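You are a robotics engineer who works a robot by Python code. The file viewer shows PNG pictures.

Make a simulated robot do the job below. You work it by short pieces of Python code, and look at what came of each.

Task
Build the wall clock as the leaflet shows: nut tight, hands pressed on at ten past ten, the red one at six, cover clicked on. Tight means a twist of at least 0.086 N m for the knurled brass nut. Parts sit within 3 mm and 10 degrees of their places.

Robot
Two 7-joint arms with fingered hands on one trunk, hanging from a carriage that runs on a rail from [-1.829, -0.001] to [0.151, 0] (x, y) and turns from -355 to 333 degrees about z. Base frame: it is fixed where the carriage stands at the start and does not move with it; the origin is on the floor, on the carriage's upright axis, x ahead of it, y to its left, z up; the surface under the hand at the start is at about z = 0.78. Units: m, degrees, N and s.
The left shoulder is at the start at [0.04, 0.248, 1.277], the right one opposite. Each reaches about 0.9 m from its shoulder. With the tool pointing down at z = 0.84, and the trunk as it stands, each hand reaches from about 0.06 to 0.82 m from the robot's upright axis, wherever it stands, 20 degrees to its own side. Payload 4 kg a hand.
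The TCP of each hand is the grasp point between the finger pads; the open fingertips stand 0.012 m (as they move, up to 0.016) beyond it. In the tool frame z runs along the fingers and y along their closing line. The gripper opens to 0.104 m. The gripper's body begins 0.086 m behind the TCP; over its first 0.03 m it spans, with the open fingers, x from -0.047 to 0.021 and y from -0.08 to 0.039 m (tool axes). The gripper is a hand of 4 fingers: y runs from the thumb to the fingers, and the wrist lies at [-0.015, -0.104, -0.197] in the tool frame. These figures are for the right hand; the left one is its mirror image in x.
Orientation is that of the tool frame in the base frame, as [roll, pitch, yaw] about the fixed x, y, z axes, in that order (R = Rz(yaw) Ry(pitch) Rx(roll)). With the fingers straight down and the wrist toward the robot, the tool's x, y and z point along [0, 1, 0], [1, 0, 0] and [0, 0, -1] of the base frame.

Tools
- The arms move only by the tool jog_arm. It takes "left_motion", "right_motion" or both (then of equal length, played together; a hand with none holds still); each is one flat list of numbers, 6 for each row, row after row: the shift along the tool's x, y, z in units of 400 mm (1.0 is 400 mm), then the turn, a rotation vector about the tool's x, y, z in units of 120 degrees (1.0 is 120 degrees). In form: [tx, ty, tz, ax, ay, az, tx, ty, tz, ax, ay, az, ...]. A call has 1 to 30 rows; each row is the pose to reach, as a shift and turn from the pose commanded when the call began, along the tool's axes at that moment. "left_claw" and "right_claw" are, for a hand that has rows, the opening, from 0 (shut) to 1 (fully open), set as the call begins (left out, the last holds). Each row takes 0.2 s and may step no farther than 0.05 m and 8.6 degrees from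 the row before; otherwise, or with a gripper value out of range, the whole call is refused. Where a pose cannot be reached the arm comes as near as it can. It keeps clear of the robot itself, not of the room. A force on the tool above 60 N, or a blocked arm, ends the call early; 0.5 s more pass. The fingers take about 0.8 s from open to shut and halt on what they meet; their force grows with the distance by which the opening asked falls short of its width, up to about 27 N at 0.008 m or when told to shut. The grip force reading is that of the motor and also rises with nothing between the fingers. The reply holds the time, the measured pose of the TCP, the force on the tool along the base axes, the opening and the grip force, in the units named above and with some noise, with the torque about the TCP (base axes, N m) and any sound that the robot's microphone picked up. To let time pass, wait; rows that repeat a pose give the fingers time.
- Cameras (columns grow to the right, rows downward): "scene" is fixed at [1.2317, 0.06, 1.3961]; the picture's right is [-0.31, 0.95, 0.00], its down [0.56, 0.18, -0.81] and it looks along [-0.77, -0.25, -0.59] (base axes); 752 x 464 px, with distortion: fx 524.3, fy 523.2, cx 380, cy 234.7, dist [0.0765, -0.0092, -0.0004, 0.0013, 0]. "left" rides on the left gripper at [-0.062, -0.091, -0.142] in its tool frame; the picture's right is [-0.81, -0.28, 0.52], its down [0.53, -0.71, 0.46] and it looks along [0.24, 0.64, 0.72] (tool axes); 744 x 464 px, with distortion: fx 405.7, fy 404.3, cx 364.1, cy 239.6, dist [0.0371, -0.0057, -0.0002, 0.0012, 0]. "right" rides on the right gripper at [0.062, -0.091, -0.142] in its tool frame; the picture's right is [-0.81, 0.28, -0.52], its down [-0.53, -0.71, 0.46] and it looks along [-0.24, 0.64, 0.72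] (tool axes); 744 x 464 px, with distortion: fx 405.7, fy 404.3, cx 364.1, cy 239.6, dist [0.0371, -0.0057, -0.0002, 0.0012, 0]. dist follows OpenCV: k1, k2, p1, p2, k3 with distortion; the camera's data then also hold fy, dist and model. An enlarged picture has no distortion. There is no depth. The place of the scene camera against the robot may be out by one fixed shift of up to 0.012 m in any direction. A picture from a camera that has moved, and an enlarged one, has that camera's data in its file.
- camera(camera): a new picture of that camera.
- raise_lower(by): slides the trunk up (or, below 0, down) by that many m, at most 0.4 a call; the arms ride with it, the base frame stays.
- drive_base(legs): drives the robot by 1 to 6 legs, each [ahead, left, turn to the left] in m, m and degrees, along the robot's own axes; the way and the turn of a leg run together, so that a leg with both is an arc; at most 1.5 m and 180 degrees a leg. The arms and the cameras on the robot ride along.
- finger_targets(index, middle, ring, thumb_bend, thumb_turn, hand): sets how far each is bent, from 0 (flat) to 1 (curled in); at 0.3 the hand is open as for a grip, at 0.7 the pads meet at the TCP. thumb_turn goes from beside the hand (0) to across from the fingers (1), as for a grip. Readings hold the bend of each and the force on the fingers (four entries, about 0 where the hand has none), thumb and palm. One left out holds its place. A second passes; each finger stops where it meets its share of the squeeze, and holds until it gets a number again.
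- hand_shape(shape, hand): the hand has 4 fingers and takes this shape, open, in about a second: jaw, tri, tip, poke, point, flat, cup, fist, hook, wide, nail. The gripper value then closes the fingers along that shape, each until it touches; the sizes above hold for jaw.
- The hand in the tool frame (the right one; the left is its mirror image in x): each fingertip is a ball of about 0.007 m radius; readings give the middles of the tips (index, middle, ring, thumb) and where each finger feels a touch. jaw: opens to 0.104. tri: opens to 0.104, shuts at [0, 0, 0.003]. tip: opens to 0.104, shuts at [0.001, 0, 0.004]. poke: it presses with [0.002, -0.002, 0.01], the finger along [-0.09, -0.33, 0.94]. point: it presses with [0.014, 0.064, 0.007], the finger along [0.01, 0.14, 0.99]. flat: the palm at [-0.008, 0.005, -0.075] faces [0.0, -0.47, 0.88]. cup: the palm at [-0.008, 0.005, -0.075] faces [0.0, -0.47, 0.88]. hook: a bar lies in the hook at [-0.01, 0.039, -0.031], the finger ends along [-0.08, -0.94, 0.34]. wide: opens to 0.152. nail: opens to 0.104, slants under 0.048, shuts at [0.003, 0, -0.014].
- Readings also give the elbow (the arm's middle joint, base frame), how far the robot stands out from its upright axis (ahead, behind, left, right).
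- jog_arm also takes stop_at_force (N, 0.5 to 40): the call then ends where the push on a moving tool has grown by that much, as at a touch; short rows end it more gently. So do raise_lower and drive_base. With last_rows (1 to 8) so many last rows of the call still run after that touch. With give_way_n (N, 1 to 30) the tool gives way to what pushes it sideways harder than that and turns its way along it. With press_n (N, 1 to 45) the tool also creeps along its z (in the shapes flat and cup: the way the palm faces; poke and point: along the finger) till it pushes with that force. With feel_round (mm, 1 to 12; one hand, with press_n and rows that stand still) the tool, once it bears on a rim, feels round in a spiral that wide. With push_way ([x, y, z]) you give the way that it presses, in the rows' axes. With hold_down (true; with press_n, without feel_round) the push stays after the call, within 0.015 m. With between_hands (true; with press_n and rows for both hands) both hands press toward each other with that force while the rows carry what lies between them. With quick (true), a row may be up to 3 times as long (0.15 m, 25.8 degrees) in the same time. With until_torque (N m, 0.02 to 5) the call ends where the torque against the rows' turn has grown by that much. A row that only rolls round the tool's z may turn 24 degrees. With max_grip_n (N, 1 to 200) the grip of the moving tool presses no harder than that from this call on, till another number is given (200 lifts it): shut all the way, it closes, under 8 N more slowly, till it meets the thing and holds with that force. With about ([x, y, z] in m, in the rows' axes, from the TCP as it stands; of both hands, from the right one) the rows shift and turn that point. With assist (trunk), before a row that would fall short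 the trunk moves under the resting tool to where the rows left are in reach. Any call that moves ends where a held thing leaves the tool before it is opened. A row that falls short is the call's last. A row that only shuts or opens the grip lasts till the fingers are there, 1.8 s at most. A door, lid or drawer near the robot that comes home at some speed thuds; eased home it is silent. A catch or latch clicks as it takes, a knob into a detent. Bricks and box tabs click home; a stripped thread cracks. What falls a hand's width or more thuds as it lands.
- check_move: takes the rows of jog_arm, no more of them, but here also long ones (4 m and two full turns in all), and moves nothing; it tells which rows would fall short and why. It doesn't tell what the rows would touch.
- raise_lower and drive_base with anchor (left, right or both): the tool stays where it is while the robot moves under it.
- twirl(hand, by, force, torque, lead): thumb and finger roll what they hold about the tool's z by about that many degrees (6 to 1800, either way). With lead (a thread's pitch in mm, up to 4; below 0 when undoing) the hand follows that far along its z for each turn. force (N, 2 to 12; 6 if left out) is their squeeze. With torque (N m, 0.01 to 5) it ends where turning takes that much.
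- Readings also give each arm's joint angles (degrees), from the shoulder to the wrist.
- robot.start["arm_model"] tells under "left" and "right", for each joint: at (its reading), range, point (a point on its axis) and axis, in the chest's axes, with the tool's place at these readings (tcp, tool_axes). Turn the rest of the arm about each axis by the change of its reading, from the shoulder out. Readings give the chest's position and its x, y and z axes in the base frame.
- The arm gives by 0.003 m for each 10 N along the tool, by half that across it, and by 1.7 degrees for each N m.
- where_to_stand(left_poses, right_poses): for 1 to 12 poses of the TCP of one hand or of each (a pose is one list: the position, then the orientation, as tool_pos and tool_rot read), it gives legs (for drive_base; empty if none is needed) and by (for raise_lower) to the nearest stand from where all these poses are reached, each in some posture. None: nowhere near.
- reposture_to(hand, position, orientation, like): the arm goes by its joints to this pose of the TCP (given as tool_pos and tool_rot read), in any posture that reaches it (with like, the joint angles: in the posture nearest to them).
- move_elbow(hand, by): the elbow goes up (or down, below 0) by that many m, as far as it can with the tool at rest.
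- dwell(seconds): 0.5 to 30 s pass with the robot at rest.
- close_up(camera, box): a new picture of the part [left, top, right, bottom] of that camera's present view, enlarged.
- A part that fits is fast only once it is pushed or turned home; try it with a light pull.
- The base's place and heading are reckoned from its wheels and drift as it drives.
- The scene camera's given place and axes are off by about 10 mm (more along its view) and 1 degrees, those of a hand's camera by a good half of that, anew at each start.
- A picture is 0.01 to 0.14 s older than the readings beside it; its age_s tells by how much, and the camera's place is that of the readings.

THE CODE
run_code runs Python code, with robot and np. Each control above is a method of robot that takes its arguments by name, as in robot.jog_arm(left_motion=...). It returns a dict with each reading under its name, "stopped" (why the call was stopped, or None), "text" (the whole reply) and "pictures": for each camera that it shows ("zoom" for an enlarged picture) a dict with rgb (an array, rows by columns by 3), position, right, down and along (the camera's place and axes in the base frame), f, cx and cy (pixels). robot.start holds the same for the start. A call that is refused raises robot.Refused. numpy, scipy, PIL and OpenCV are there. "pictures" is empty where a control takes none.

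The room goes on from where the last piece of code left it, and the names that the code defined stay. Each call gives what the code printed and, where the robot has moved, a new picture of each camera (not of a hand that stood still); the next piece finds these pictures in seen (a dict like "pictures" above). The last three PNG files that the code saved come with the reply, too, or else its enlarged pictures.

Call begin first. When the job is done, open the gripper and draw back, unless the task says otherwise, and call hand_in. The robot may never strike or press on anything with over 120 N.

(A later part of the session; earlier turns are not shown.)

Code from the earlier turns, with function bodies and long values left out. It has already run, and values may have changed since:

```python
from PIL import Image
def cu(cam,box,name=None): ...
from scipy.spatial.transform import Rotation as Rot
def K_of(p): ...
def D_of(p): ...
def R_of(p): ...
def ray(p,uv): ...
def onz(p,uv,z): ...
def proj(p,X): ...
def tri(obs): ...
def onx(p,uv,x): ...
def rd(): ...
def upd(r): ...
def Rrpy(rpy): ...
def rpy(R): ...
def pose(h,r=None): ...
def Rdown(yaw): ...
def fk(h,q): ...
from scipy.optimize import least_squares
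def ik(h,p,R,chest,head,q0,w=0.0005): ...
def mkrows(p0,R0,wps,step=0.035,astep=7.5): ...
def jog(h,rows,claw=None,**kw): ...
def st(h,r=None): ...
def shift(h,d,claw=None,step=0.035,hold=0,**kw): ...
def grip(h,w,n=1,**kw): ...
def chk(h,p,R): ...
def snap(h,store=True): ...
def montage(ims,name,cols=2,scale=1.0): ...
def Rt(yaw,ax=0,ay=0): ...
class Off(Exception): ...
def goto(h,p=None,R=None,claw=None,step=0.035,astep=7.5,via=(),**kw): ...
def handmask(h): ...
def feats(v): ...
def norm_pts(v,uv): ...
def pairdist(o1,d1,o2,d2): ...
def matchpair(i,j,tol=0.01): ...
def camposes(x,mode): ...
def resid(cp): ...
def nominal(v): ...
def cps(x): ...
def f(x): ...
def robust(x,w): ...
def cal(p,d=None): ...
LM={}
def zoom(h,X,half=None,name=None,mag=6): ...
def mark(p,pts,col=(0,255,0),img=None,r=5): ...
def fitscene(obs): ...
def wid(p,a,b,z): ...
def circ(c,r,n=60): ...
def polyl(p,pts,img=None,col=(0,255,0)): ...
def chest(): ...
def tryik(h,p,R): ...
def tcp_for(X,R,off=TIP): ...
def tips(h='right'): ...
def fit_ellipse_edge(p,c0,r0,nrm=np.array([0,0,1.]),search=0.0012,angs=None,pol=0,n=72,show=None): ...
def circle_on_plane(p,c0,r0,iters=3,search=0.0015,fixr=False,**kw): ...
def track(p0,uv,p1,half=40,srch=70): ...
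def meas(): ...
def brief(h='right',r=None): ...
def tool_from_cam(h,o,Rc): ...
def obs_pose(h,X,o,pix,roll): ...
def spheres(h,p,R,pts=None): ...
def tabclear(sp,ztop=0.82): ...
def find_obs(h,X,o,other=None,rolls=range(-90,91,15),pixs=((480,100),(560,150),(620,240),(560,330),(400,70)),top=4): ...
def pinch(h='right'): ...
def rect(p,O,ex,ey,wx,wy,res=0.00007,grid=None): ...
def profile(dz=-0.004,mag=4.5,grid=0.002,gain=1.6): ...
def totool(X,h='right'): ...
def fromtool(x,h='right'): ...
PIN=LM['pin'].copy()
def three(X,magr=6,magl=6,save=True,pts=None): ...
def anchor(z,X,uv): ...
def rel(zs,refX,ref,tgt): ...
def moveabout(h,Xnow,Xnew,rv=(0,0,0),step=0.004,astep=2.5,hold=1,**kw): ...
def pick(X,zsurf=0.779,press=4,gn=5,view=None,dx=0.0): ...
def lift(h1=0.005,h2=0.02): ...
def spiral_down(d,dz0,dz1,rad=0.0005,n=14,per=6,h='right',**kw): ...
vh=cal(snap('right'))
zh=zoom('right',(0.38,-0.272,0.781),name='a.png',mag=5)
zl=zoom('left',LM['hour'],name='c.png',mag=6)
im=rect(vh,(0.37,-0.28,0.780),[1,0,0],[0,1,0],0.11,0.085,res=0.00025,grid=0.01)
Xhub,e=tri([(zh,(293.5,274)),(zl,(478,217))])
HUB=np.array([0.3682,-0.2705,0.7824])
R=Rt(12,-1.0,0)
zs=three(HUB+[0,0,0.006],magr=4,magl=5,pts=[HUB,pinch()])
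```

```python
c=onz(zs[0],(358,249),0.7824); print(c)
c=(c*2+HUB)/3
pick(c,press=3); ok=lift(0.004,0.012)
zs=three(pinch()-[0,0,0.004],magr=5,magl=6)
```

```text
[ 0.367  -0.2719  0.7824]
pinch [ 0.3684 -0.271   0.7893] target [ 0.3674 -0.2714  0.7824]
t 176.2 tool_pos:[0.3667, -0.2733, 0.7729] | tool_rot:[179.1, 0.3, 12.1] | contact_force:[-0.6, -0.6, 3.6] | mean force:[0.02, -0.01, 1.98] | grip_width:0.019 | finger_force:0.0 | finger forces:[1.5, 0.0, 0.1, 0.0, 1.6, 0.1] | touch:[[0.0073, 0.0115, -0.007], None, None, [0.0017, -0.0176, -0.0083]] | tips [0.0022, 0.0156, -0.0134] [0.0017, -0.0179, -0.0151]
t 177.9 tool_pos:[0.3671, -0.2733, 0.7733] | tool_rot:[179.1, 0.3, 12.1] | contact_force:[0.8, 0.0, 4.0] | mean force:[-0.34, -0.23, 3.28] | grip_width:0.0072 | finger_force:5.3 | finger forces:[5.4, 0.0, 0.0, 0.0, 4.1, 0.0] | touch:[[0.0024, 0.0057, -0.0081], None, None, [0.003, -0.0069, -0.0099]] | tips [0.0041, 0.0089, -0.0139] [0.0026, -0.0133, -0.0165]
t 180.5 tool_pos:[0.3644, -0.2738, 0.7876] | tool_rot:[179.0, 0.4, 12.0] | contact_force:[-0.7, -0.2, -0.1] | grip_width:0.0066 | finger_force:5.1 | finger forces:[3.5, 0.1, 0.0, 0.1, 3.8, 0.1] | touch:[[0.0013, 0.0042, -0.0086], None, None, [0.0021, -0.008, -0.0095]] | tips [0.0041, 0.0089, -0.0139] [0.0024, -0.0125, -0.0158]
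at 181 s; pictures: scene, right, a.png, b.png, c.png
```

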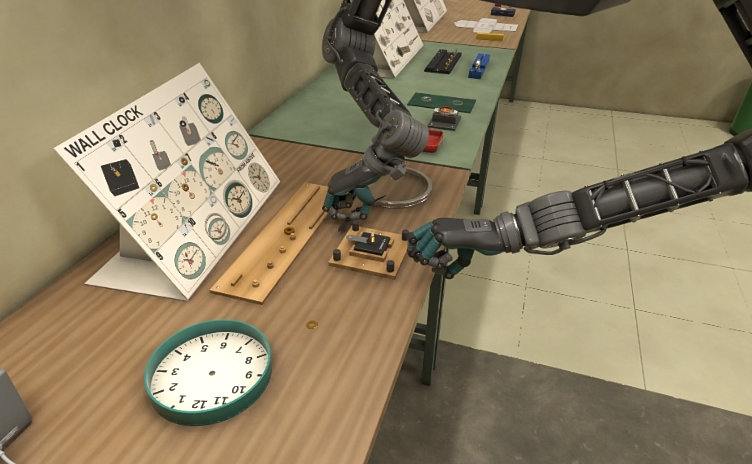

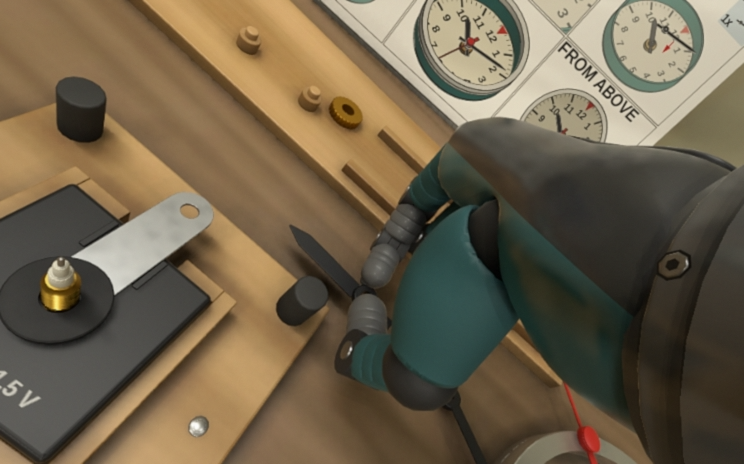

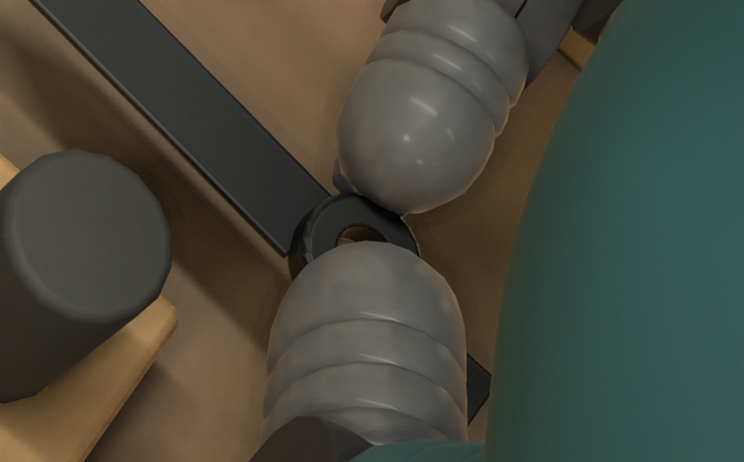

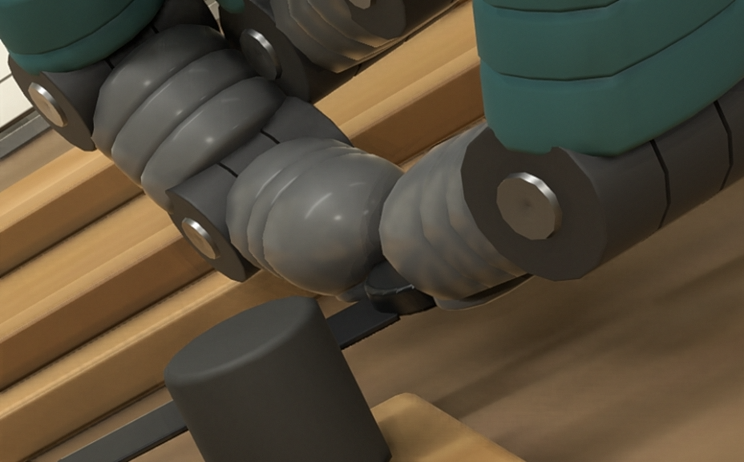

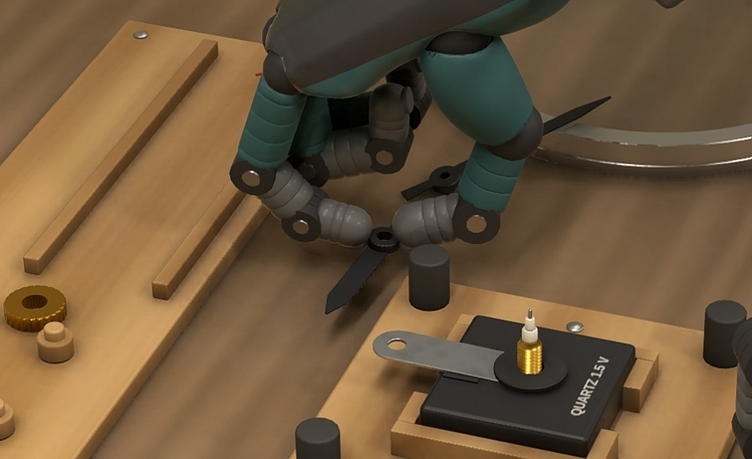

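```python
r=shift('right',(0,0,0.05),step=0.012); assert not r['stopped']
shift('left',(0.01,0.05,0))
R=Rt(14,-1.0,0)
goto('right',tcp_for((0.575,-0.26,0.85),R),R,step=0.02); brief()
goto('right',tcp_for((0.575,-0.26,0.797),R),R,step=0.012); brief()
r=shift('right',(0,0,-0.012),step=0.0015,stop_at_force=1.5); brief(); print(pinch())
grip('right',0.018,3)
shift('right',(0,0,0.05),step=0.01); upd(robot.dwell(seconds=0.5))
zs=three((0.585,-0.26,0.782),magr=3,magl=5)
```

```text
t 185.5 tool_pos:[0.5711, -0.2591, 0.8359] | tool_rot:[178.5, -0.3, 14.0] | contact_force:[-0.3, -0.3, 0.8] | grip_width:0.0062 | finger_force:4.7 | finger forces:[3.6, 0.1, 0.0, 0.0, 3.8, 0.0] | touch:[[0.001, 0.0033, -0.0074], None, None, [0.0012, -0.0076, -0.008]] | tips [0.0041, 0.0089, -0.0139] [0.0024, -0.0134, -0.0141]
t 186.9 tool_pos:[0.5727, -0.264, 0.7841] | tool_rot:[179.2, -0.1, 13.9] | contact_force:[-1.0, -0.3, 0.5] | grip_width:0.0062 | finger_force:5.0 | finger forces:[3.6, 0.1, 0.0, 0.0, 3.8, 0.1] | touch:[[0.0017, 0.0034, -0.008], None, None, [0.0007, -0.0079, -0.0084]] | tips [0.0041, 0.0089, -0.0139] [0.0024, -0.0134, -0.0141]
STOPPED: stopped in row 9 (right hand): the force on the tool changed by as much as was asked; the commanded pose now lies on the row's line, as far along as the tool got
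t 189.1 tool_pos:[0.5717, -0.2636, 0.7734] | tool_rot:[179.2, -0.1, 13.9] | contact_force:[0.4, -0.3, 0.3] | grip_width:0.0061 | finger_force:5.3 | finger forces:[4.0, 0.0, 0.0, 0.0, 4.1, 0.0] | touch:[[0.0024, 0.0042, -0.0089], None, None, [0.001, -0.0074, -0.0094]] | tips [0.0027, 0.0085, -0.0128] [0.0019, -0.0119, -0.0158]
   >> stopped in row 9 (right hand): the force on the tool changed by as much as was asked; the commanded pose now lies on the row's line, as far along as the tool got
[ 0.5745 -0.2627  0.7879]
at 193 s; pictures: scene, right, left, a.png, b.png, c.png
```

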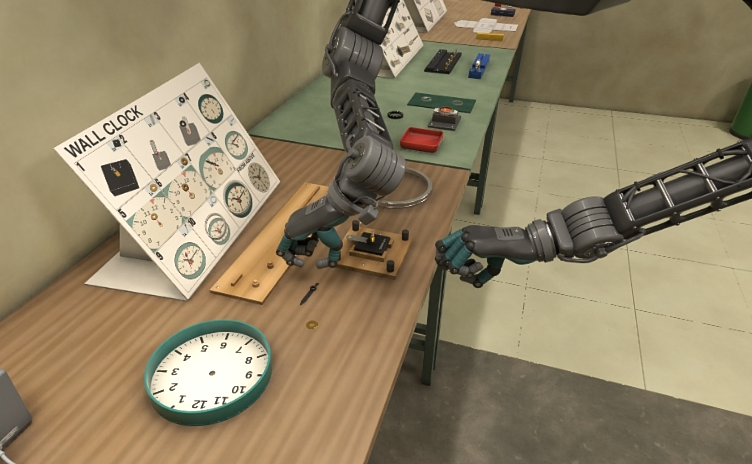

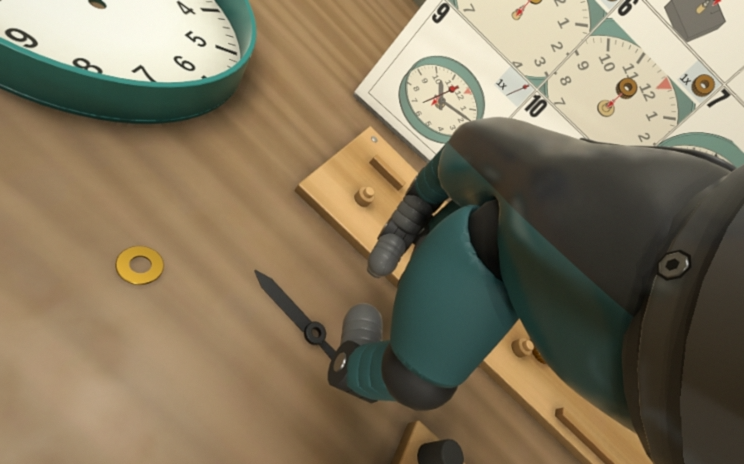

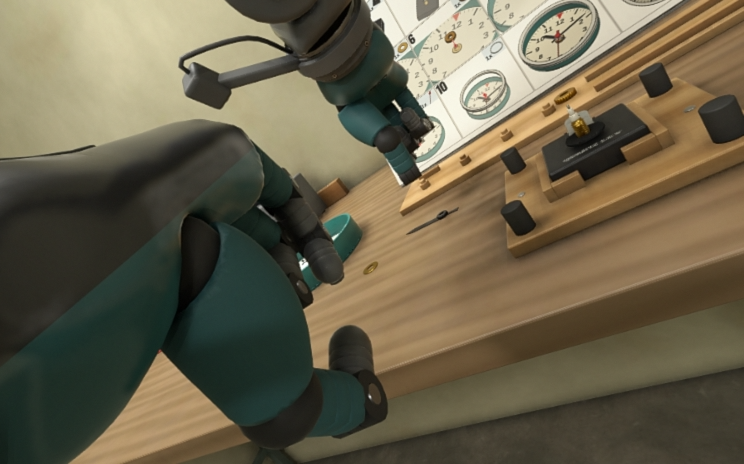

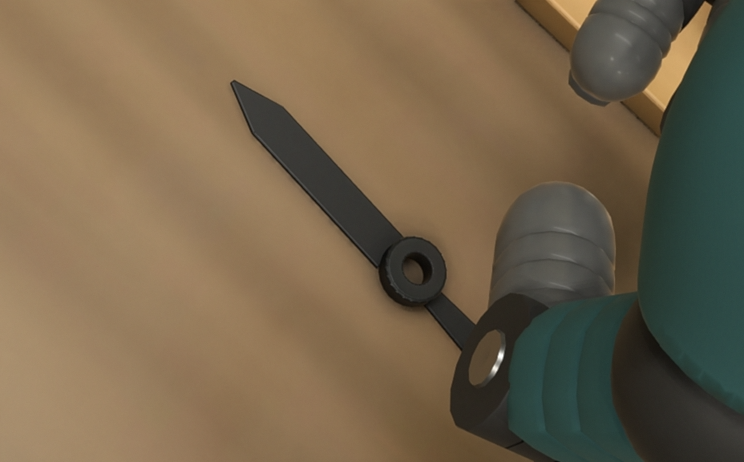

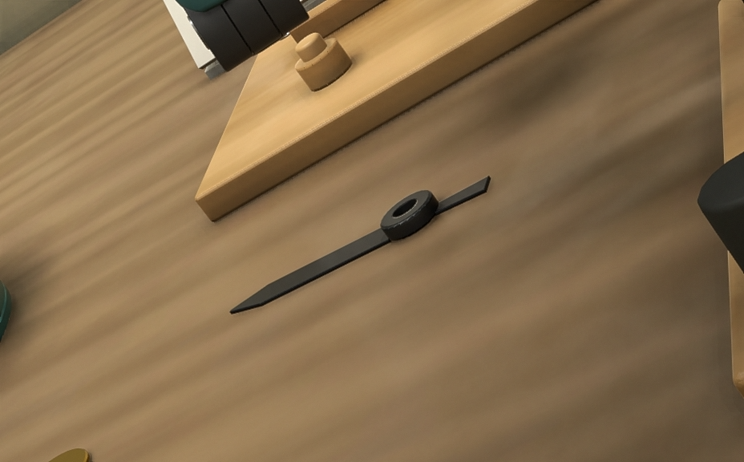

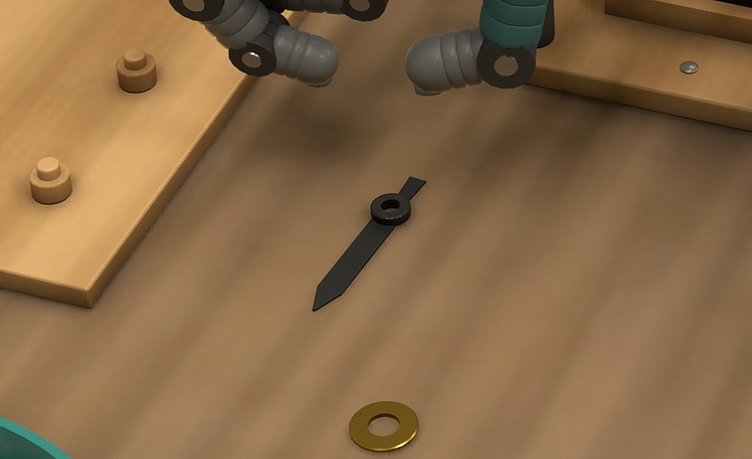

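```python
HOUR,e=tri([(zs[0],(416,268)),(zs[1],(404,206))]); HOURTIP,e2=tri([(zs[0],(233,81)),(zs[1],(231,312))]); print(HOUR,HOURTIP,e,e2)
vr=cal(snap('right')); print('brass',onz(vr,(139.5,264),0.7805))
DC=np.array([0.7925,-0.323])
c,hd=chest()
for dz in (0,-0.07,-0.12):
  for y in (70,80,90):
    g=DC+0.084*np.array([np.cos(np.radians(y+90)),np.sin(np.radians(y+90))])
    q,e,ea,pts=ik('left',np.r_[g,0.795],Rdown(y),c+[0,0,dz],hd,np.array([20,10,-40,60,0,-50,20.]))
    y2=y-104.4; g2=PIN[:2]+0.084*np.array([np.cos(np.radians(y2+90)),np.sin(np.radians(y2+90))])
    q2,e2,ea2,pts2=ik('left',np.r_[g2,0.83],Rdown(y2),c+[0,0,dz],hd,q)
    print(dz,y,np.round(q),round(e,4),round(ea,1),'|',np.round(q2),round(e2,4),pts2[3])
oth=spheres('left',np.r_[g2,0.83],Rdown(y2),pts2)
oth+=[(np.r_[PIN[:2],0.85],0.09)]
for o in [(0.24,-0.28,0.98),(0.30,-0.37,0.98)]:
    print(o); res=find_obs('right',(PIN[0],PIN[1],0.82),o,oth,rolls=range(-120,121,20),pixs=((560,150),(620,240),(560,330)))
```

```text
[ 0.5759 -0.2589  0.7849] [ 0.6214 -0.2634  0.7813] [0.00032991473904923874, 0.000329914739049113] [0.000807935136663913, 0.0008079351366637799]
brass [ 0.6581 -0.2269  0.7805]
0 70 [ 39.  -2. -51.  45.  -4. -53.  62.] 0.0 0.0 | [ 21.  37. -57. 101.  67. -57. -54.] 0.0 [0.4896 0.2903 1.0967]
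0 80 [ 43.  -9. -54.  34.  -6. -56.  75.] 0.0 0.0 | [ 25.  43. -67. 107.  61. -46. -36.] 0.0 [0.5073 0.3096 1.1197]
0 90 [ 54. -20. -76.  10.  13. -51.  89.] 0.004 0.9 | [ 12.  41. -56. 111.  47. -49. -25.] 0.0 [0.4611 0.3274 1.0941]
-0.07 70 [ 36.   0. -44.  62.  -5. -65.  54.] 0.0 0.0 | [ 15.  35. -44. 111.  63. -71. -50.] 0.0 [0.4691 0.2922 1.0135]
-0.07 80 [ 41.  -3. -51.  54.  -5. -69.  69.] 0.0 0.0 | [ 18.  42. -52. 117.  59. -60. -34.] 0.0 [0.4856 0.3196 1.0368]
-0.07 90 [ 47.  -8. -55.  43.  -4. -72.  80.] 0.0 0.0 | [ 28.  49. -68. 122.  50. -49. -11.] 0.0 [0.5205 0.3325 1.076 ]
-0.12 70 [ 36.   0. -41.  70.  -5. -72.  50.] 0.0 0.0 | [ 15.  33. -39. 117.  63. -79. -46.] 0.0 [0.4675 0.2854 0.9601]
-0.12 80 [ 40.  -2. -46.  63.  -6. -77.  64.] 0.0 0.0 | [ 11.  36. -39. 123.  57. -74. -34.] 0.0 [0.4571 0.3085 0.9627]
-0.12 90 [ 45.  -7. -49.  54.  -7. -80.  75.] 0.0 0.0 | [ 15.  44. -49. 128.  50. -64. -16.] 0.0 [0.4801 0.3337 0.9905]
(0.24, -0.28, 0.98)
68 ((168, 330), 20, np.float64(0.036), np.float64(0.025)) [ 0.3859 -0.3026  0.8634] [158. -37.  75.] [-20.  52. -35. 114. -58.  -8. 130.]
69 ((108, 240), 0, np.float64(0.039), np.float64(0.045)) [ 0.3794 -0.3279  0.8631] [159. -17.  81.] [ 14.  67. -73. 119. -47. -28. 118.]
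81 ((168, 150), -20, np.float64(0.035), np.float64(0.034)) [ 0.3757 -0.3256  0.8579] [166.  -2.  94.] [ 12.  66. -67. 121. -16. -26.  69.]
83 ((108, 240), -20, np.float64(0.066), np.float64(0.039)) [ 0.4003 -0.3236  0.8917] [152.  -2.  94.] [ 17.  67. -74. 121. -53. -26. 105.]
(0.3, -0.37, 0.98)
91 ((168, 330), 20, np.float64(0.038), np.float64(0.029)) [ 0.4403 -0.3199  0.8651] [158. -38. 104.] [ 27.  58. -74.  96. -15.  19.  99.]
95 ((108, 240), 0, np.float64(0.04), np.float64(0.049)) [ 0.4465 -0.3452  0.8646] [159. -17. 109.] [ 40.  61. -86. 100. -18.   9.  87.]
105 ((168, 330), 0, np.float64(0.057), np.float64(0.024)) [ 0.452  -0.3088  0.8876] [148. -23. 120.] [ 32.  57. -76.  97. -15.  24.  82.]
108 ((168, 150), -20, np.float64(0.037), np.float64(0.037)) [ 0.4422 -0.3449  0.8594] [165.  -2. 122.] [ 16.  54. -52. 103.  86. -27. -47.]
at 193 s; pictures: none, as the robot has not moved
```

```python
shift('right',(0,0,0.05))
pO,RO=obs_pose('right',(PIN[0],PIN[1],0.82),(0.24,-0.28,0.98),(168,150),-20)
goto('right',(0.45,-0.30,0.89),Rt(60,-5,0)); goto('right',pO+[-0.01,0,0.01],RO); st('right')
goto('left',(0.58,-0.06,0.92),Rt(30,-15,0))
upd(robot.hand_shape(shape='jaw',hand='left'))
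goto('left',(0.70,-0.21,0.90),Rt(70,0,0),claw=0.25); upd(robot.dwell(seconds=0.5)); st('left'); print(rd()['left_fingertips'])
vl=cal(snap('left'))
zd=zoom('scene',(0.7925,-0.323,0.79),mag=3.2,name='a.png'); zl=zoom('left',(0.7925,-0.323,0.79),mag=1.6,name='b.png')
```

```text
right t 196.9 pos [0.3666, -0.3262, 0.8685] rot [165.7, -2.6, 93.8] F [-1.2, 1.0, -0.8] w 0.0181 gf 0.0 ff [0.0, 0.0, 0.0, 0.1, 0.0, 0.0] q [18.6, 69.3, -75.1, 124.0, -20.3, -27.2, 76.9]
left t 201.9 pos [0.7005, -0.2099, 0.9] rot [-179.7, 0.1, 69.9] F [0.04, -0.04, 0.05] w 0.0249 gf 0.0 ff [0.1, 0.0, 0.0, 0.0, 0.1, 0.1] q [19.3, 4.2, -29.4, 87.8, -10.1, -73.9, 40.2]
[[-0.0058, 0.02, 0.0037], [0.0103, 0.0205, 0.0036], [0.0275, 0.0196, 0.0013], [0.0, -0.0214, 0.0027]]
at 202 s; pictures: scene, right, left, a.png, b.png
```

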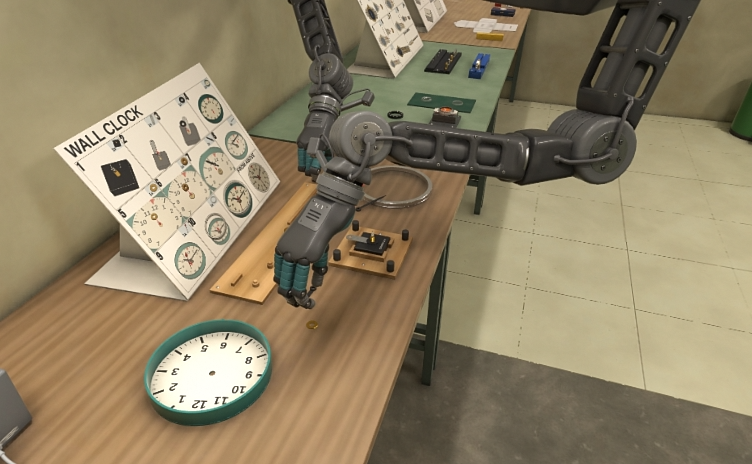

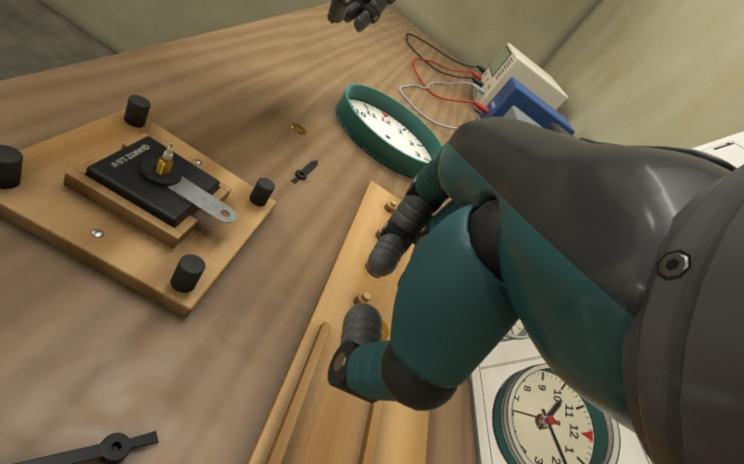

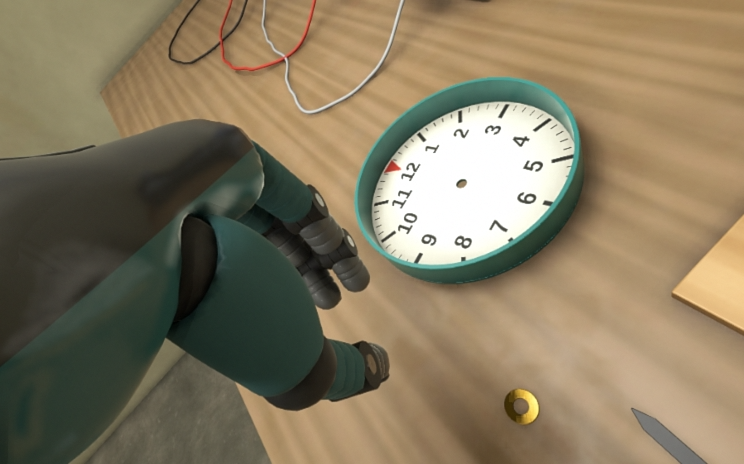

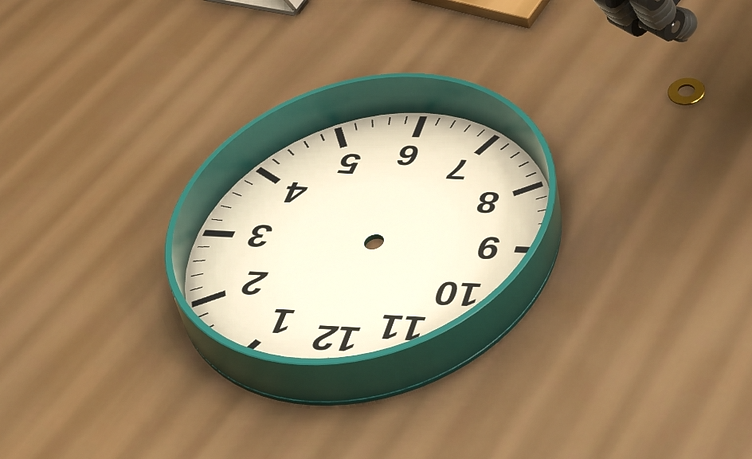

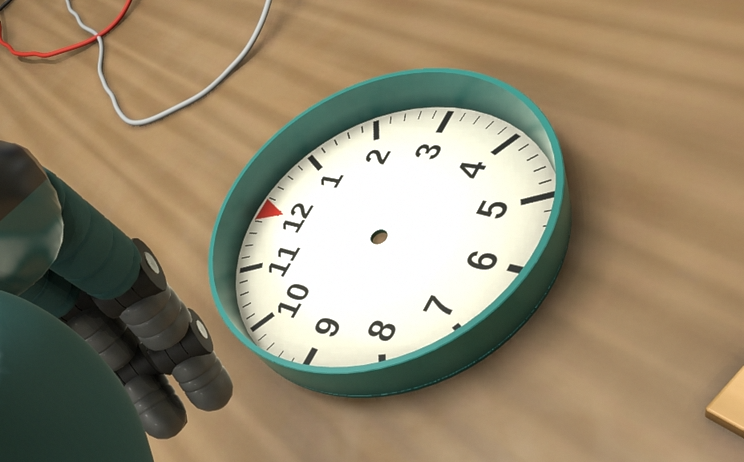

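```python
DH,e=tri([(zd,(374,241.5)),(zl,(379,236.5))]); print(DH,e)
def azi(a,b): d=np.array(b)-np.array(a); return np.degrees(np.arctan2(d[1],d[0]))
c=onz(zl,(379,236.5),0.783); print(c,'12',azi(c,onz(zl,(282,213),0.783)),'3',azi(c,onz(zl,(449,112),0.783))+90,'6',azi(c,onz(zl,(509,268),0.783))+180,'9',azi(c,onz(zl,(307,363),0.783))-90)
print('face r',np.linalg.norm(onz(zl,(400,108),0.783)-c))
ptsL=[(209,266),(225,205),(300,119),(440,69),(520,89),(564,170),(540,260),(450,344),(340,371),(260,354)]
ptsS=[(166,258),(200,167),(290,99),(410,73),(500,92),(557,180),(530,258),(440,334),(310,365),(210,337)]
def f(x):
    r=[]
    for z,pts,cc in ((zl,ptsL,x[:2]),(zd,ptsS,x[:2]+x[4:6])):
        r+=[np.linalg.norm(onz(z,uv,x[2])[:2]-cc)-x[3] for uv in pts]
    return np.r_[np.array(r)*1000,(x[:2]-c[:2])*3000,(x[:2]+x[4:6]-onz(zd,(374,241.5),0.783)[:2])*3000]
s=least_squares(f,[0.79,-0.32,0.805,0.085,0,0],x_scale=0.001); print(s.x,np.round(s.fun,1))
```

```text
[ 0.7936 -0.3226  0.784 ] [3.463657872064422e-05, 3.463657872059699e-05]
[ 0.7944 -0.3229  0.783 ] 12 14.036327745036147 3 14.890632305218617 6 14.034259344333691 9 14.553811856006917
face r 0.08405824886739738
[ 0.7941 -0.3231  0.8066  0.0847 -0.0015 -0.0003] [ 0.5 -0.9 -2.4  0.   1.  -0.3  0.2  0.3 -1.5 -0.3 -0.5  0.6  1.2  0.3
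  1.2  0.5  0.   0.3 -0.1 -0.2 -0.8 -0.5 -0.9 -0.1]
at 202 s; pictures: none, as the robot has not moved
```

```python
DC=np.array([0.794,-0.323])
yaw=75; Rg=Rt(yaw,-15,0); ex=Rdown(yaw)[:,0]; ey=Rdown(yaw)[:,1]
G=np.r_[DC,0.795]-ey*0.0848-ex*0.009
tryik('left',G,Rg)
goto('left',G+[0,0,0.05],Rg,claw=0.03/0.104); upd(robot.dwell(seconds=0.5))
r=goto('left',G,Rg,step=0.008,stop_at_force=3); brief('left'); print(tips('left'))
zoom('scene',G,mag=5,name='a.png'); zoom('left',G,mag=2.5,name='b.png')
```

```text
left [ 31.  -9. -43.  43. -39. -50.  79.] 0.0 0.0 elbow [0.4294 0.0421 1.0878] wrist [ 0.5669 -0.2559  0.9585]
STOPPED: stopped in row 7 (left hand): the force on the tool changed by as much as was asked; the commanded pose now lies on the row's line, as far along as the tool got
t 206.5 tool_pos:[0.7083, -0.3082, 0.7988] | tool_rot:[164.8, -0.1, 75.0] | contact_force:[0.1, 0.0, -0.4] | grip_width:0.0305 | finger_force:0.0 | finger forces:[0.0, 0.0, 0.1, 0.0, 0.0, 0.0] | tips [-0.0053, 0.0229, 0.0037] [-0.0005, -0.0234, 0.003]
   >> stopped in row 7 (left hand): the force on the tool changed by as much as was asked; the commanded pose now lies on the row's line, as far along as the tool got
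[[ 0.7292 -0.3193  0.8012]
 [ 0.7327 -0.3031  0.8007]
 [ 0.7363 -0.2874  0.8042]
 [ 0.6871 -0.303   0.7898]]
at 207 s; pictures: scene, left, a.png, b.png
```

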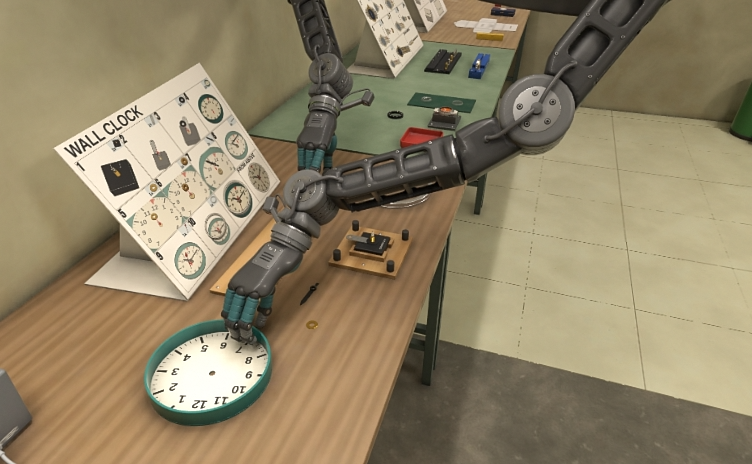

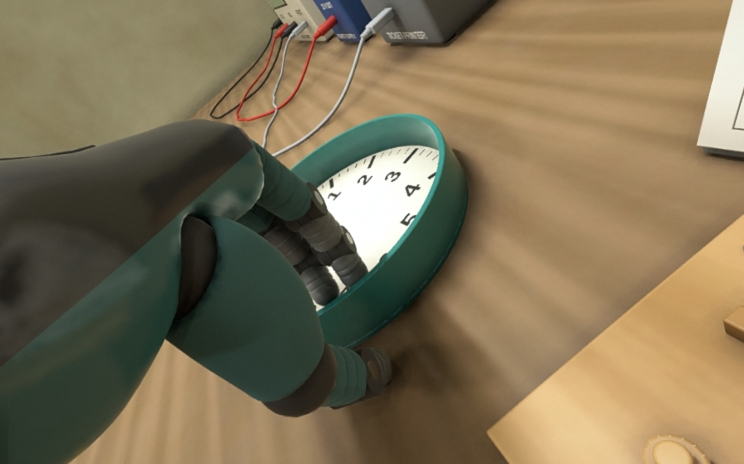

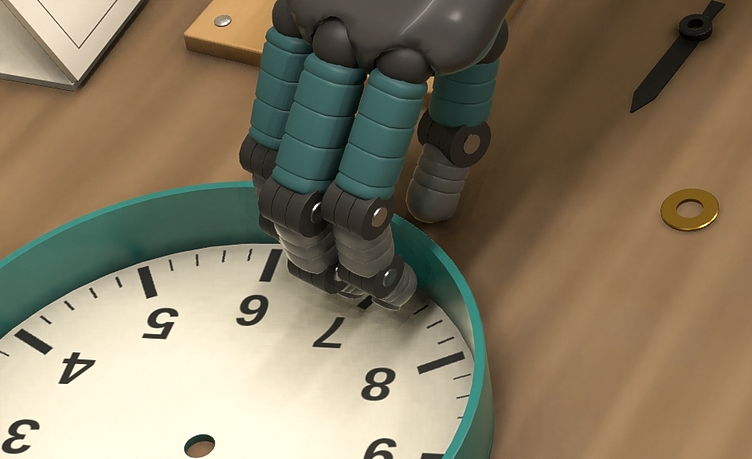

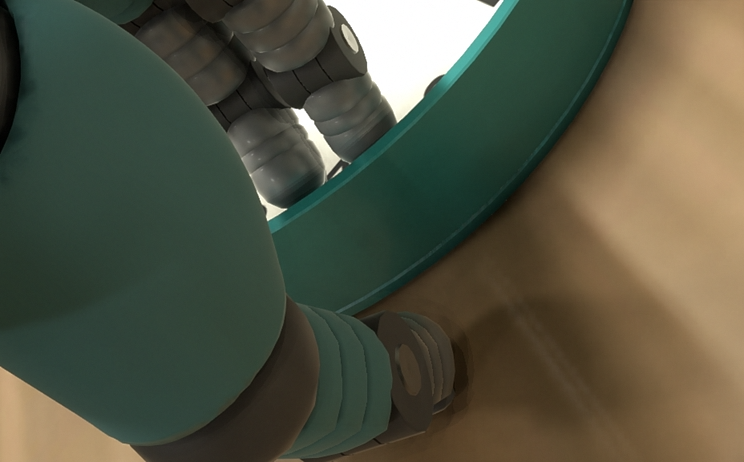

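```python
grip('left',0.012,3); brief('left')
p,R=pose('left'); r=shift('left',G+[0,0,0.0005]-p,step=0.002,stop_at_force=3); brief('left')
r=grip('left',0.0,5,max_grip_n=20); brief('left')
r=shift('left',(0,0,0.015),step=0.003,hold=3); brief('left'); print(rd()['left_ft_torque'])
zd=zoom('scene',(0.7925,-0.323,0.80),mag=3.2,name='a.png'); zr=zoom('right',(0.7925,-0.323,0.80),mag=3.5,name='b.png')
```

```text
t 208.2 tool_pos:[0.7082, -0.3081, 0.7989] | tool_rot:[164.8, -0.1, 75.0] | contact_force:[-0.4, -0.1, -0.5] | mean force:[0.25, 0.01, -0.22] | grip_width:0.0114 | finger_force:0.1 | finger forces:[0.1, 0.0, 0.1, 0.0, 0.0, 0.1] | tips [-0.0059, 0.013, 0.0038] [-0.0005, -0.0139, 0.0029]
t 209.3 tool_pos:[0.71, -0.3106, 0.7962] | tool_rot:[164.8, -0.1, 75.0] | contact_force:[-0.2, 0.3, 1.3] | grip_width:0.0118 | finger_force:0.0 | finger forces:[0.0, 0.0, 0.0, 0.1, 2.0, 0.0] | touch:[None, None, None, [-0.0019, -0.0166, 0.0118]] | tips [-0.0059, 0.013, 0.0038] [0.0, -0.0122, 0.0036]
t 211.6 tool_pos:[0.7112, -0.3099, 0.7963] | tool_rot:[164.9, -0.1, 75.0] | contact_force:[-0.9, 0.2, -0.1] | mean force:[0.01, -0.12, 0.46] | grip_width:0.0001 | finger_force:19.7 | finger forces:[12.9, 3.8, 2.2, 0.1, 19.1, 0.0] | touch:[[-0.0096, 0.0026, 0.003], [0.0106, 0.0002, 0.0015], [0.028, 0.0021, -0.0021], [-0.0012, -0.0018, 0.0027]] | tips [-0.0088, 0.0059, 0.0037] [-0.0022, -0.0061, 0.002]
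t 213.6 tool_pos:[0.7112, -0.3105, 0.8127] | tool_rot:[165.0, -0.1, 75.0] | contact_force:[0.5, -0.5, -2.0] | mean force:[0.22, -0.14, -1.04] | grip_width:0.0001 | finger_force:19.9 | finger forces:[12.7, 3.7, 2.7, 0.0, 19.5, 0.0] | touch:[[-0.0085, 0.0032, 0.0024], [0.0115, -0.0002, 0.0026], [0.0286, 0.0026, -0.0025], [-0.0009, -0.0024, 0.0038]] | tips [-0.0088, 0.0059, 0.0037] [-0.0019, -0.0068, 0.0023]
[0.0, 0.07, 0.01]
at 214 s; pictures: scene, left, a.png, b.png
```

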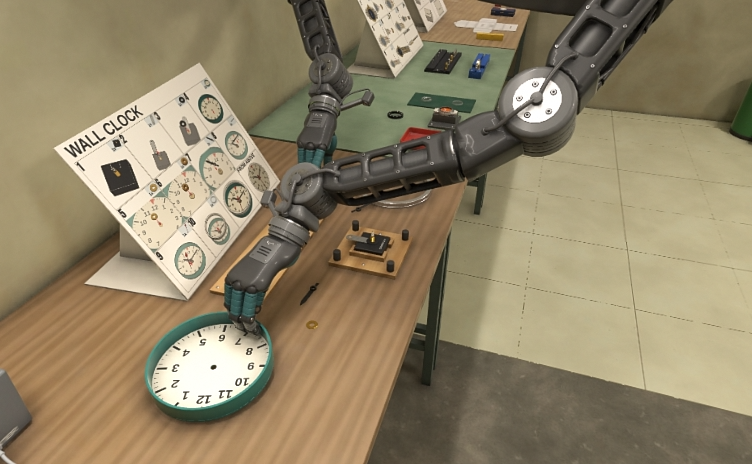

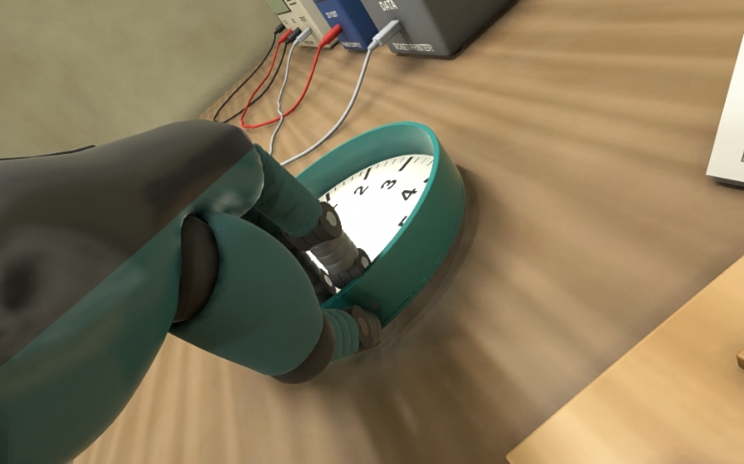

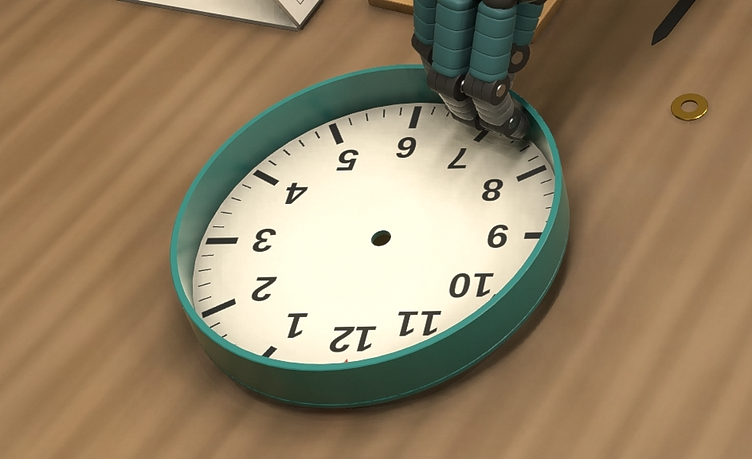

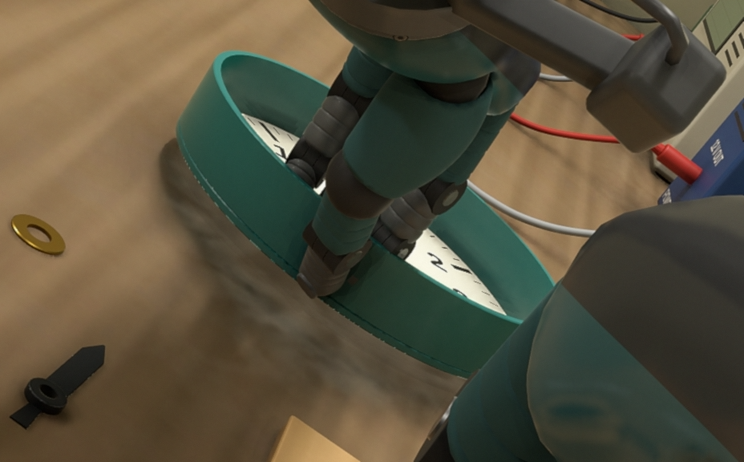

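```python
c=onz(zl,(379,236.5),0.783)
print([np.linalg.norm(onz(zl,uv,0.783)-c) for uv in [(509,268),(521,202),(493,153),(439,132),(377,140),(320,169),(262,266),(273,314),(315,349)]])
RT=0.0675
def dial_pt(k,r=None):
    if k==0: return np.zeros(3)
    a=np.radians(-30*k); r=RT if r is None else r
    return np.array([r*np.cos(a),r*np.sin(a),0])   # x = twelve
def dial_fit(obs,x0):
    def f(x):
        R=Rot.from_rotvec([x[3],x[4],0]).as_matrix()@Rot.from_euler('z',x[5]).as_matrix()
        return np.concatenate([(proj(z,x[:3]+R@dial_pt(k))-uv) for z,d in obs for k,uv in d.items()])
    s=least_squares(f,x0,x_scale=[.001]*3+[.01]*3); x=s.x
    print('dial c',x[:3],'tilt xy',np.degrees(x[3:5]),'12 at',np.degrees(x[5]),'rms',np.sqrt(np.mean(s.fun**2)))
    return x
x=dial_fit([(zd,{0:(381,238),6:(414,127),5:(340,143),4:(277,183),3:(238,241),2:(235,303),1:(275,349),8:(517,179),9:(525,236)})],[0.794,-0.323,0.795,0,0,0.25])
r=shift('left',(0,0,0.03),step=0.006,hold=3); brief('left')
zd=zoom('scene',(0.7925,-0.323,0.83),mag=3.2,name='a.png')
```

```text
[np.float64(0.06598678880573565), np.float64(0.06554313141571999), np.float64(0.06565173373703441), np.float64(0.06562690845371166), np.float64(0.06481128136136924), np.float64(0.06546660828214215), np.float64(0.06568202445636868), np.float64(0.06570335596952391), np.float64(0.0659350805719626)]
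dial c [ 0.777  -0.3325  0.7749] tilt xy [-0.1297  4.6141] 12 at 17.89772765798184 rms 0.5256835335053159
t 215.5 tool_pos:[0.7106, -0.3099, 0.8406] | tool_rot:[165.0, 0.0, 74.9] | contact_force:[-0.7, -0.4, -1.0] | mean force:[-0.08, 0.04, -1.0] | grip_width:0.0001 | finger_force:19.7 | finger forces:[13.1, 3.1, 3.0, 0.0, 19.6, 0.0] | touch:[[-0.0071, 0.0024, 0.0024], [0.0111, 0.0006, 0.0022], [0.0268, 0.0006, -0.0016], [0.0008, -0.0013, 0.0042]] | tips [-0.0061, 0.0067, 0.004] [0.0008, -0.006, 0.0016]
at 216 s; pictures: scene, left, a.png
```

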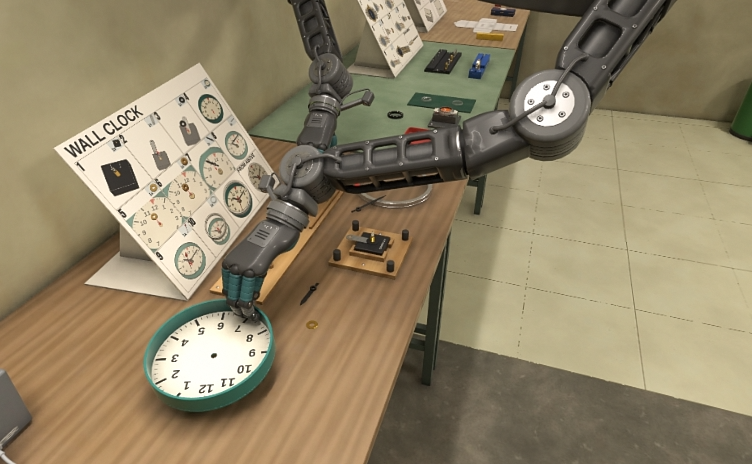

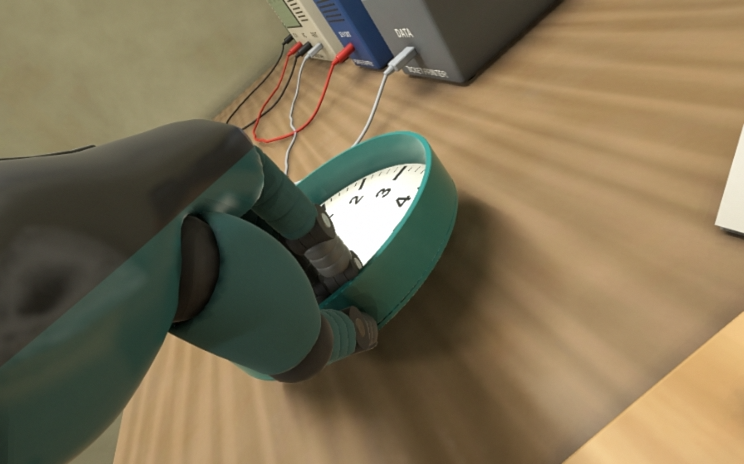

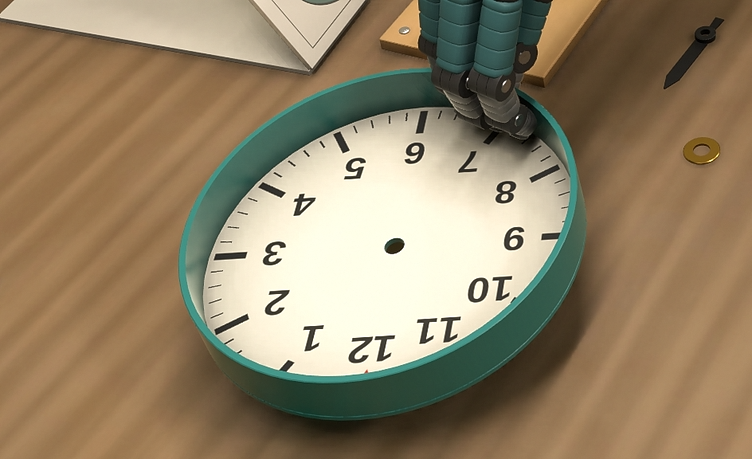

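```python
RT=0.0656
x=dial_fit([(zd,{0:(394,246),6:(420,133),5:(347,151),4:(283,195),3:(246,255),2:(248,317),1:(293,361),8:(530,180),9:(541,237),7:(486,143)})],[0.794,-0.323,0.82,0,0,0.25])
print(totool(x[:3],'left'))
```

```text
dial c [ 0.7885 -0.3168  0.8169] tilt xy [-0.0809  6.0955] 12 at 20.515175650931926 rms 0.4932940142810234
[0.0136 0.0682 0.0428]
at 216 s; pictures: none, as the robot has not moved
```

```python
Xd=np.array([0.7925,-0.3150,0.8205]); DHOLE=totool(Xd,'left')
r=moveabout('left',Xd,Xd+[0,0,0.04],(0,-6.5,0),step=0.008,astep=2,hold=0); brief('left')
assert not r['stopped']
p,R=pose('left'); X0=fromtool(DHOLE,'left'); X1=np.r_[PIN[:2],0.86]
w=[]
for s_ in np.linspace(0,1,29)[1:]:
    u=0.5-0.5*np.cos(np.pi*s_)
    Q=Rot.from_euler('z',-110.5*u,degrees=True).as_matrix(); w.append((X0+(X1-X0)*u+Q@(p-X0),Q@R))
rows=mkrows(p,R,w,step=0.05,astep=8.5); print(len(rows))
rr=robot.check_move(left_motion=[float(v) for v in np.ravel(rows)]); print(rr['text'])
if 'every row is in reach' in rr['text']:
    r=jog('left',rows); upd(robot.dwell(seconds=0.5)); brief('left')
    zd=zoom('scene',X1,mag=4,name='a.png'); zr=zoom('right',X1-[0,0,0.015],mag=2,name='b.png')
```

```text
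t 216.7 tool_pos:[0.7102, -0.3083, 0.8723] | tool_rot:[158.4, -1.8, 75.0] | contact_force:[0.7, -0.1, -1.1] | grip_width:0.0001 | finger_force:20.0 | finger forces:[13.2, 3.0, 2.9, 0.0, 19.8, 0.0] | touch:[[-0.0071, 0.0029, 0.002], [0.0108, -0.0008, 0.0018], [0.0271, 0.0006, -0.0019], [0.0004, -0.0016, 0.0035]] | tips [-0.0061, 0.0067, 0.004] [0.0008, -0.006, 0.0016]
28
every row is in reach
left fingertips at the last pose, as now bent (base frame): [[0.465, -0.123, 0.868], [0.48, -0.13, 0.867], [0.493, -0.14, 0.872], [0.477, -0.116, 0.865]]
t 223.2 tool_pos:[0.4751, -0.1184, 0.8691] | tool_rot:[158.1, -2.0, -35.5] | contact_force:[0.2, -0.1, -1.1] | mean force:[-0.08, 0.66, -0.84] | grip_width:0.0001 | finger_force:20.2 | finger forces:[13.0, 3.0, 3.2, 0.0, 19.2, 0.0] | touch:[[-0.0068, 0.0031, 0.0021], [0.0109, -0.0001, 0.0015], [0.0272, 0.0029, -0.0019], [0.0009, -0.0023, 0.0032]] | tips [-0.0061, 0.0067, 0.004] [0.0008, -0.006, 0.0016]
at 223 s; pictures: scene, left, a.png, b.png
```

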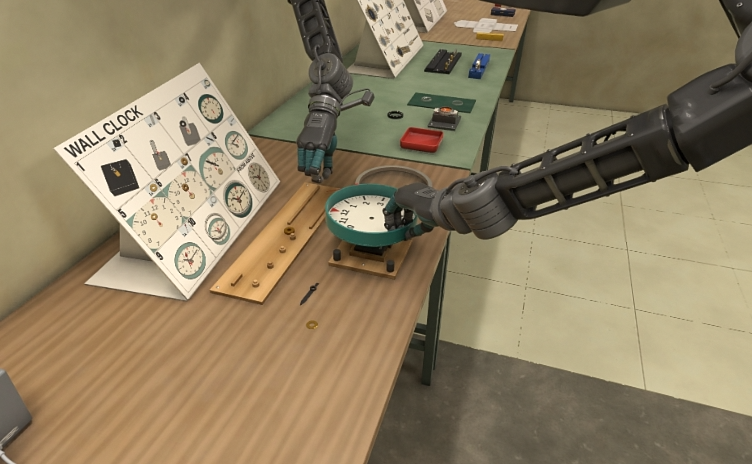

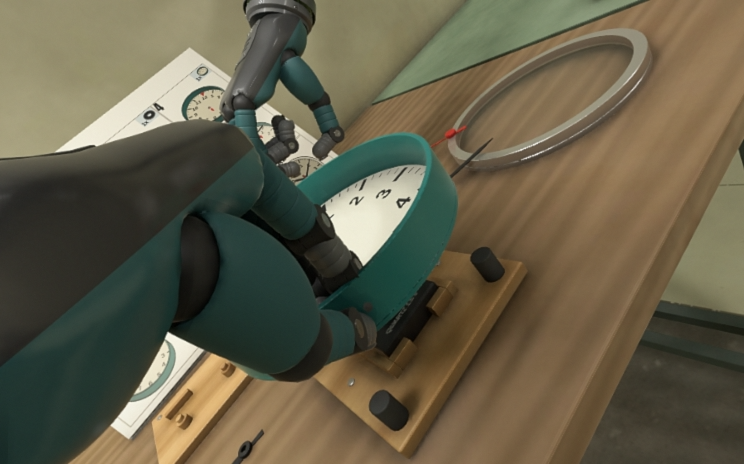

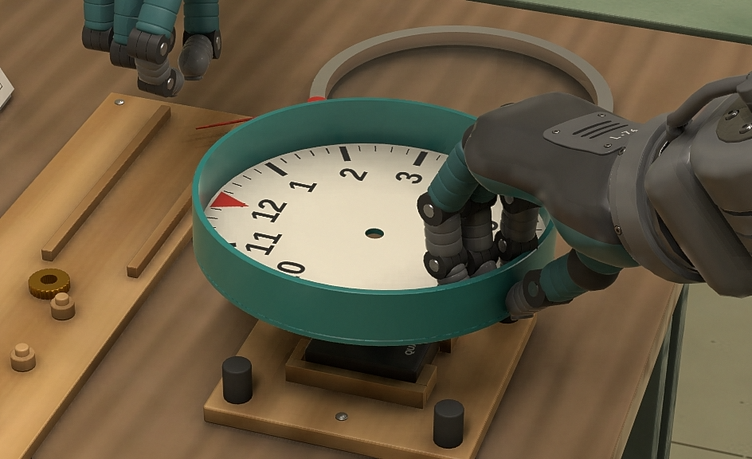

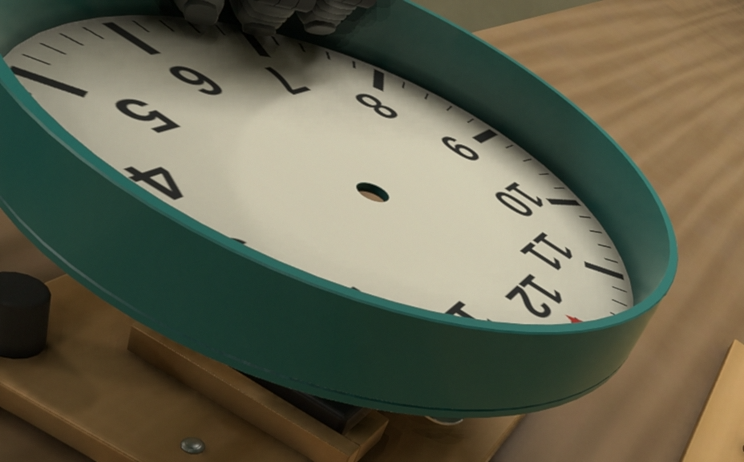

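```python
print(proj(zr,LM['s2']),proj(zd,LM['s1']))
zra=anchor(zr,LM['s2'],(192,445)); zda=anchor(zd,LM['s1'],(341,416))
x=dial_fit([(zda,{0:(374,233),1:(285,174),2:(347,160),3:(418,165)}),(zra,{0:(373,192),5:(85,92),6:(154,53),8:(378,88),9:(478,141),10:(548,201),11:(586,263)})],[0.44,-0.195,0.86,0,0,-1.57])
print((x[:3]-PIN)*1000)
```

```text
[193.9129 448.2628] [341.8908 416.5903]
dial c [ 0.4412 -0.1961  0.859 ] tilt xy [-1.5561 -0.8402] 12 at -90.94446036140656 rms 1.4651336145019815
[-0.5293 -0.8762 29.7357]
at 223 s; pictures: none, as the robot has not moved
```

```python
Xd=x[:3]; DHOLE=totool(Xd,'left')
r=moveabout('left',Xd,np.r_[PIN[:2],0.838],(1.4,0.8,0.9),step=0.006,hold=0); 
r=moveabout('left',fromtool(DHOLE,'left'),np.r_[PIN[:2],0.8245],step=0.003,hold=2,stop_at_force=2.5); brief('left')
zr=zoom('right',PIN,name='a.png'); zd=zoom('scene',PIN,name='b.png')
```

```text
t 226.0 tool_pos:[0.474, -0.1177, 0.8358] | tool_rot:[158.8, -0.4, -34.6] | contact_force:[-0.2, -0.2, -0.9] | mean force:[0.25, -0.53, -1.24] | grip_width:0.0001 | finger_force:19.7 | finger forces:[13.1, 2.9, 3.4, 0.0, 19.4, 0.1] | touch:[[-0.0067, 0.0028, 0.0021], [0.0108, -0.0004, 0.0028], [0.0271, 0.002, -0.002], [0.0003, -0.0016, 0.0041]] | tips [-0.0061, 0.0067, 0.004] [0.0008, -0.006, 0.0016]
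at 226 s; pictures: scene, left, a.png, b.png
```

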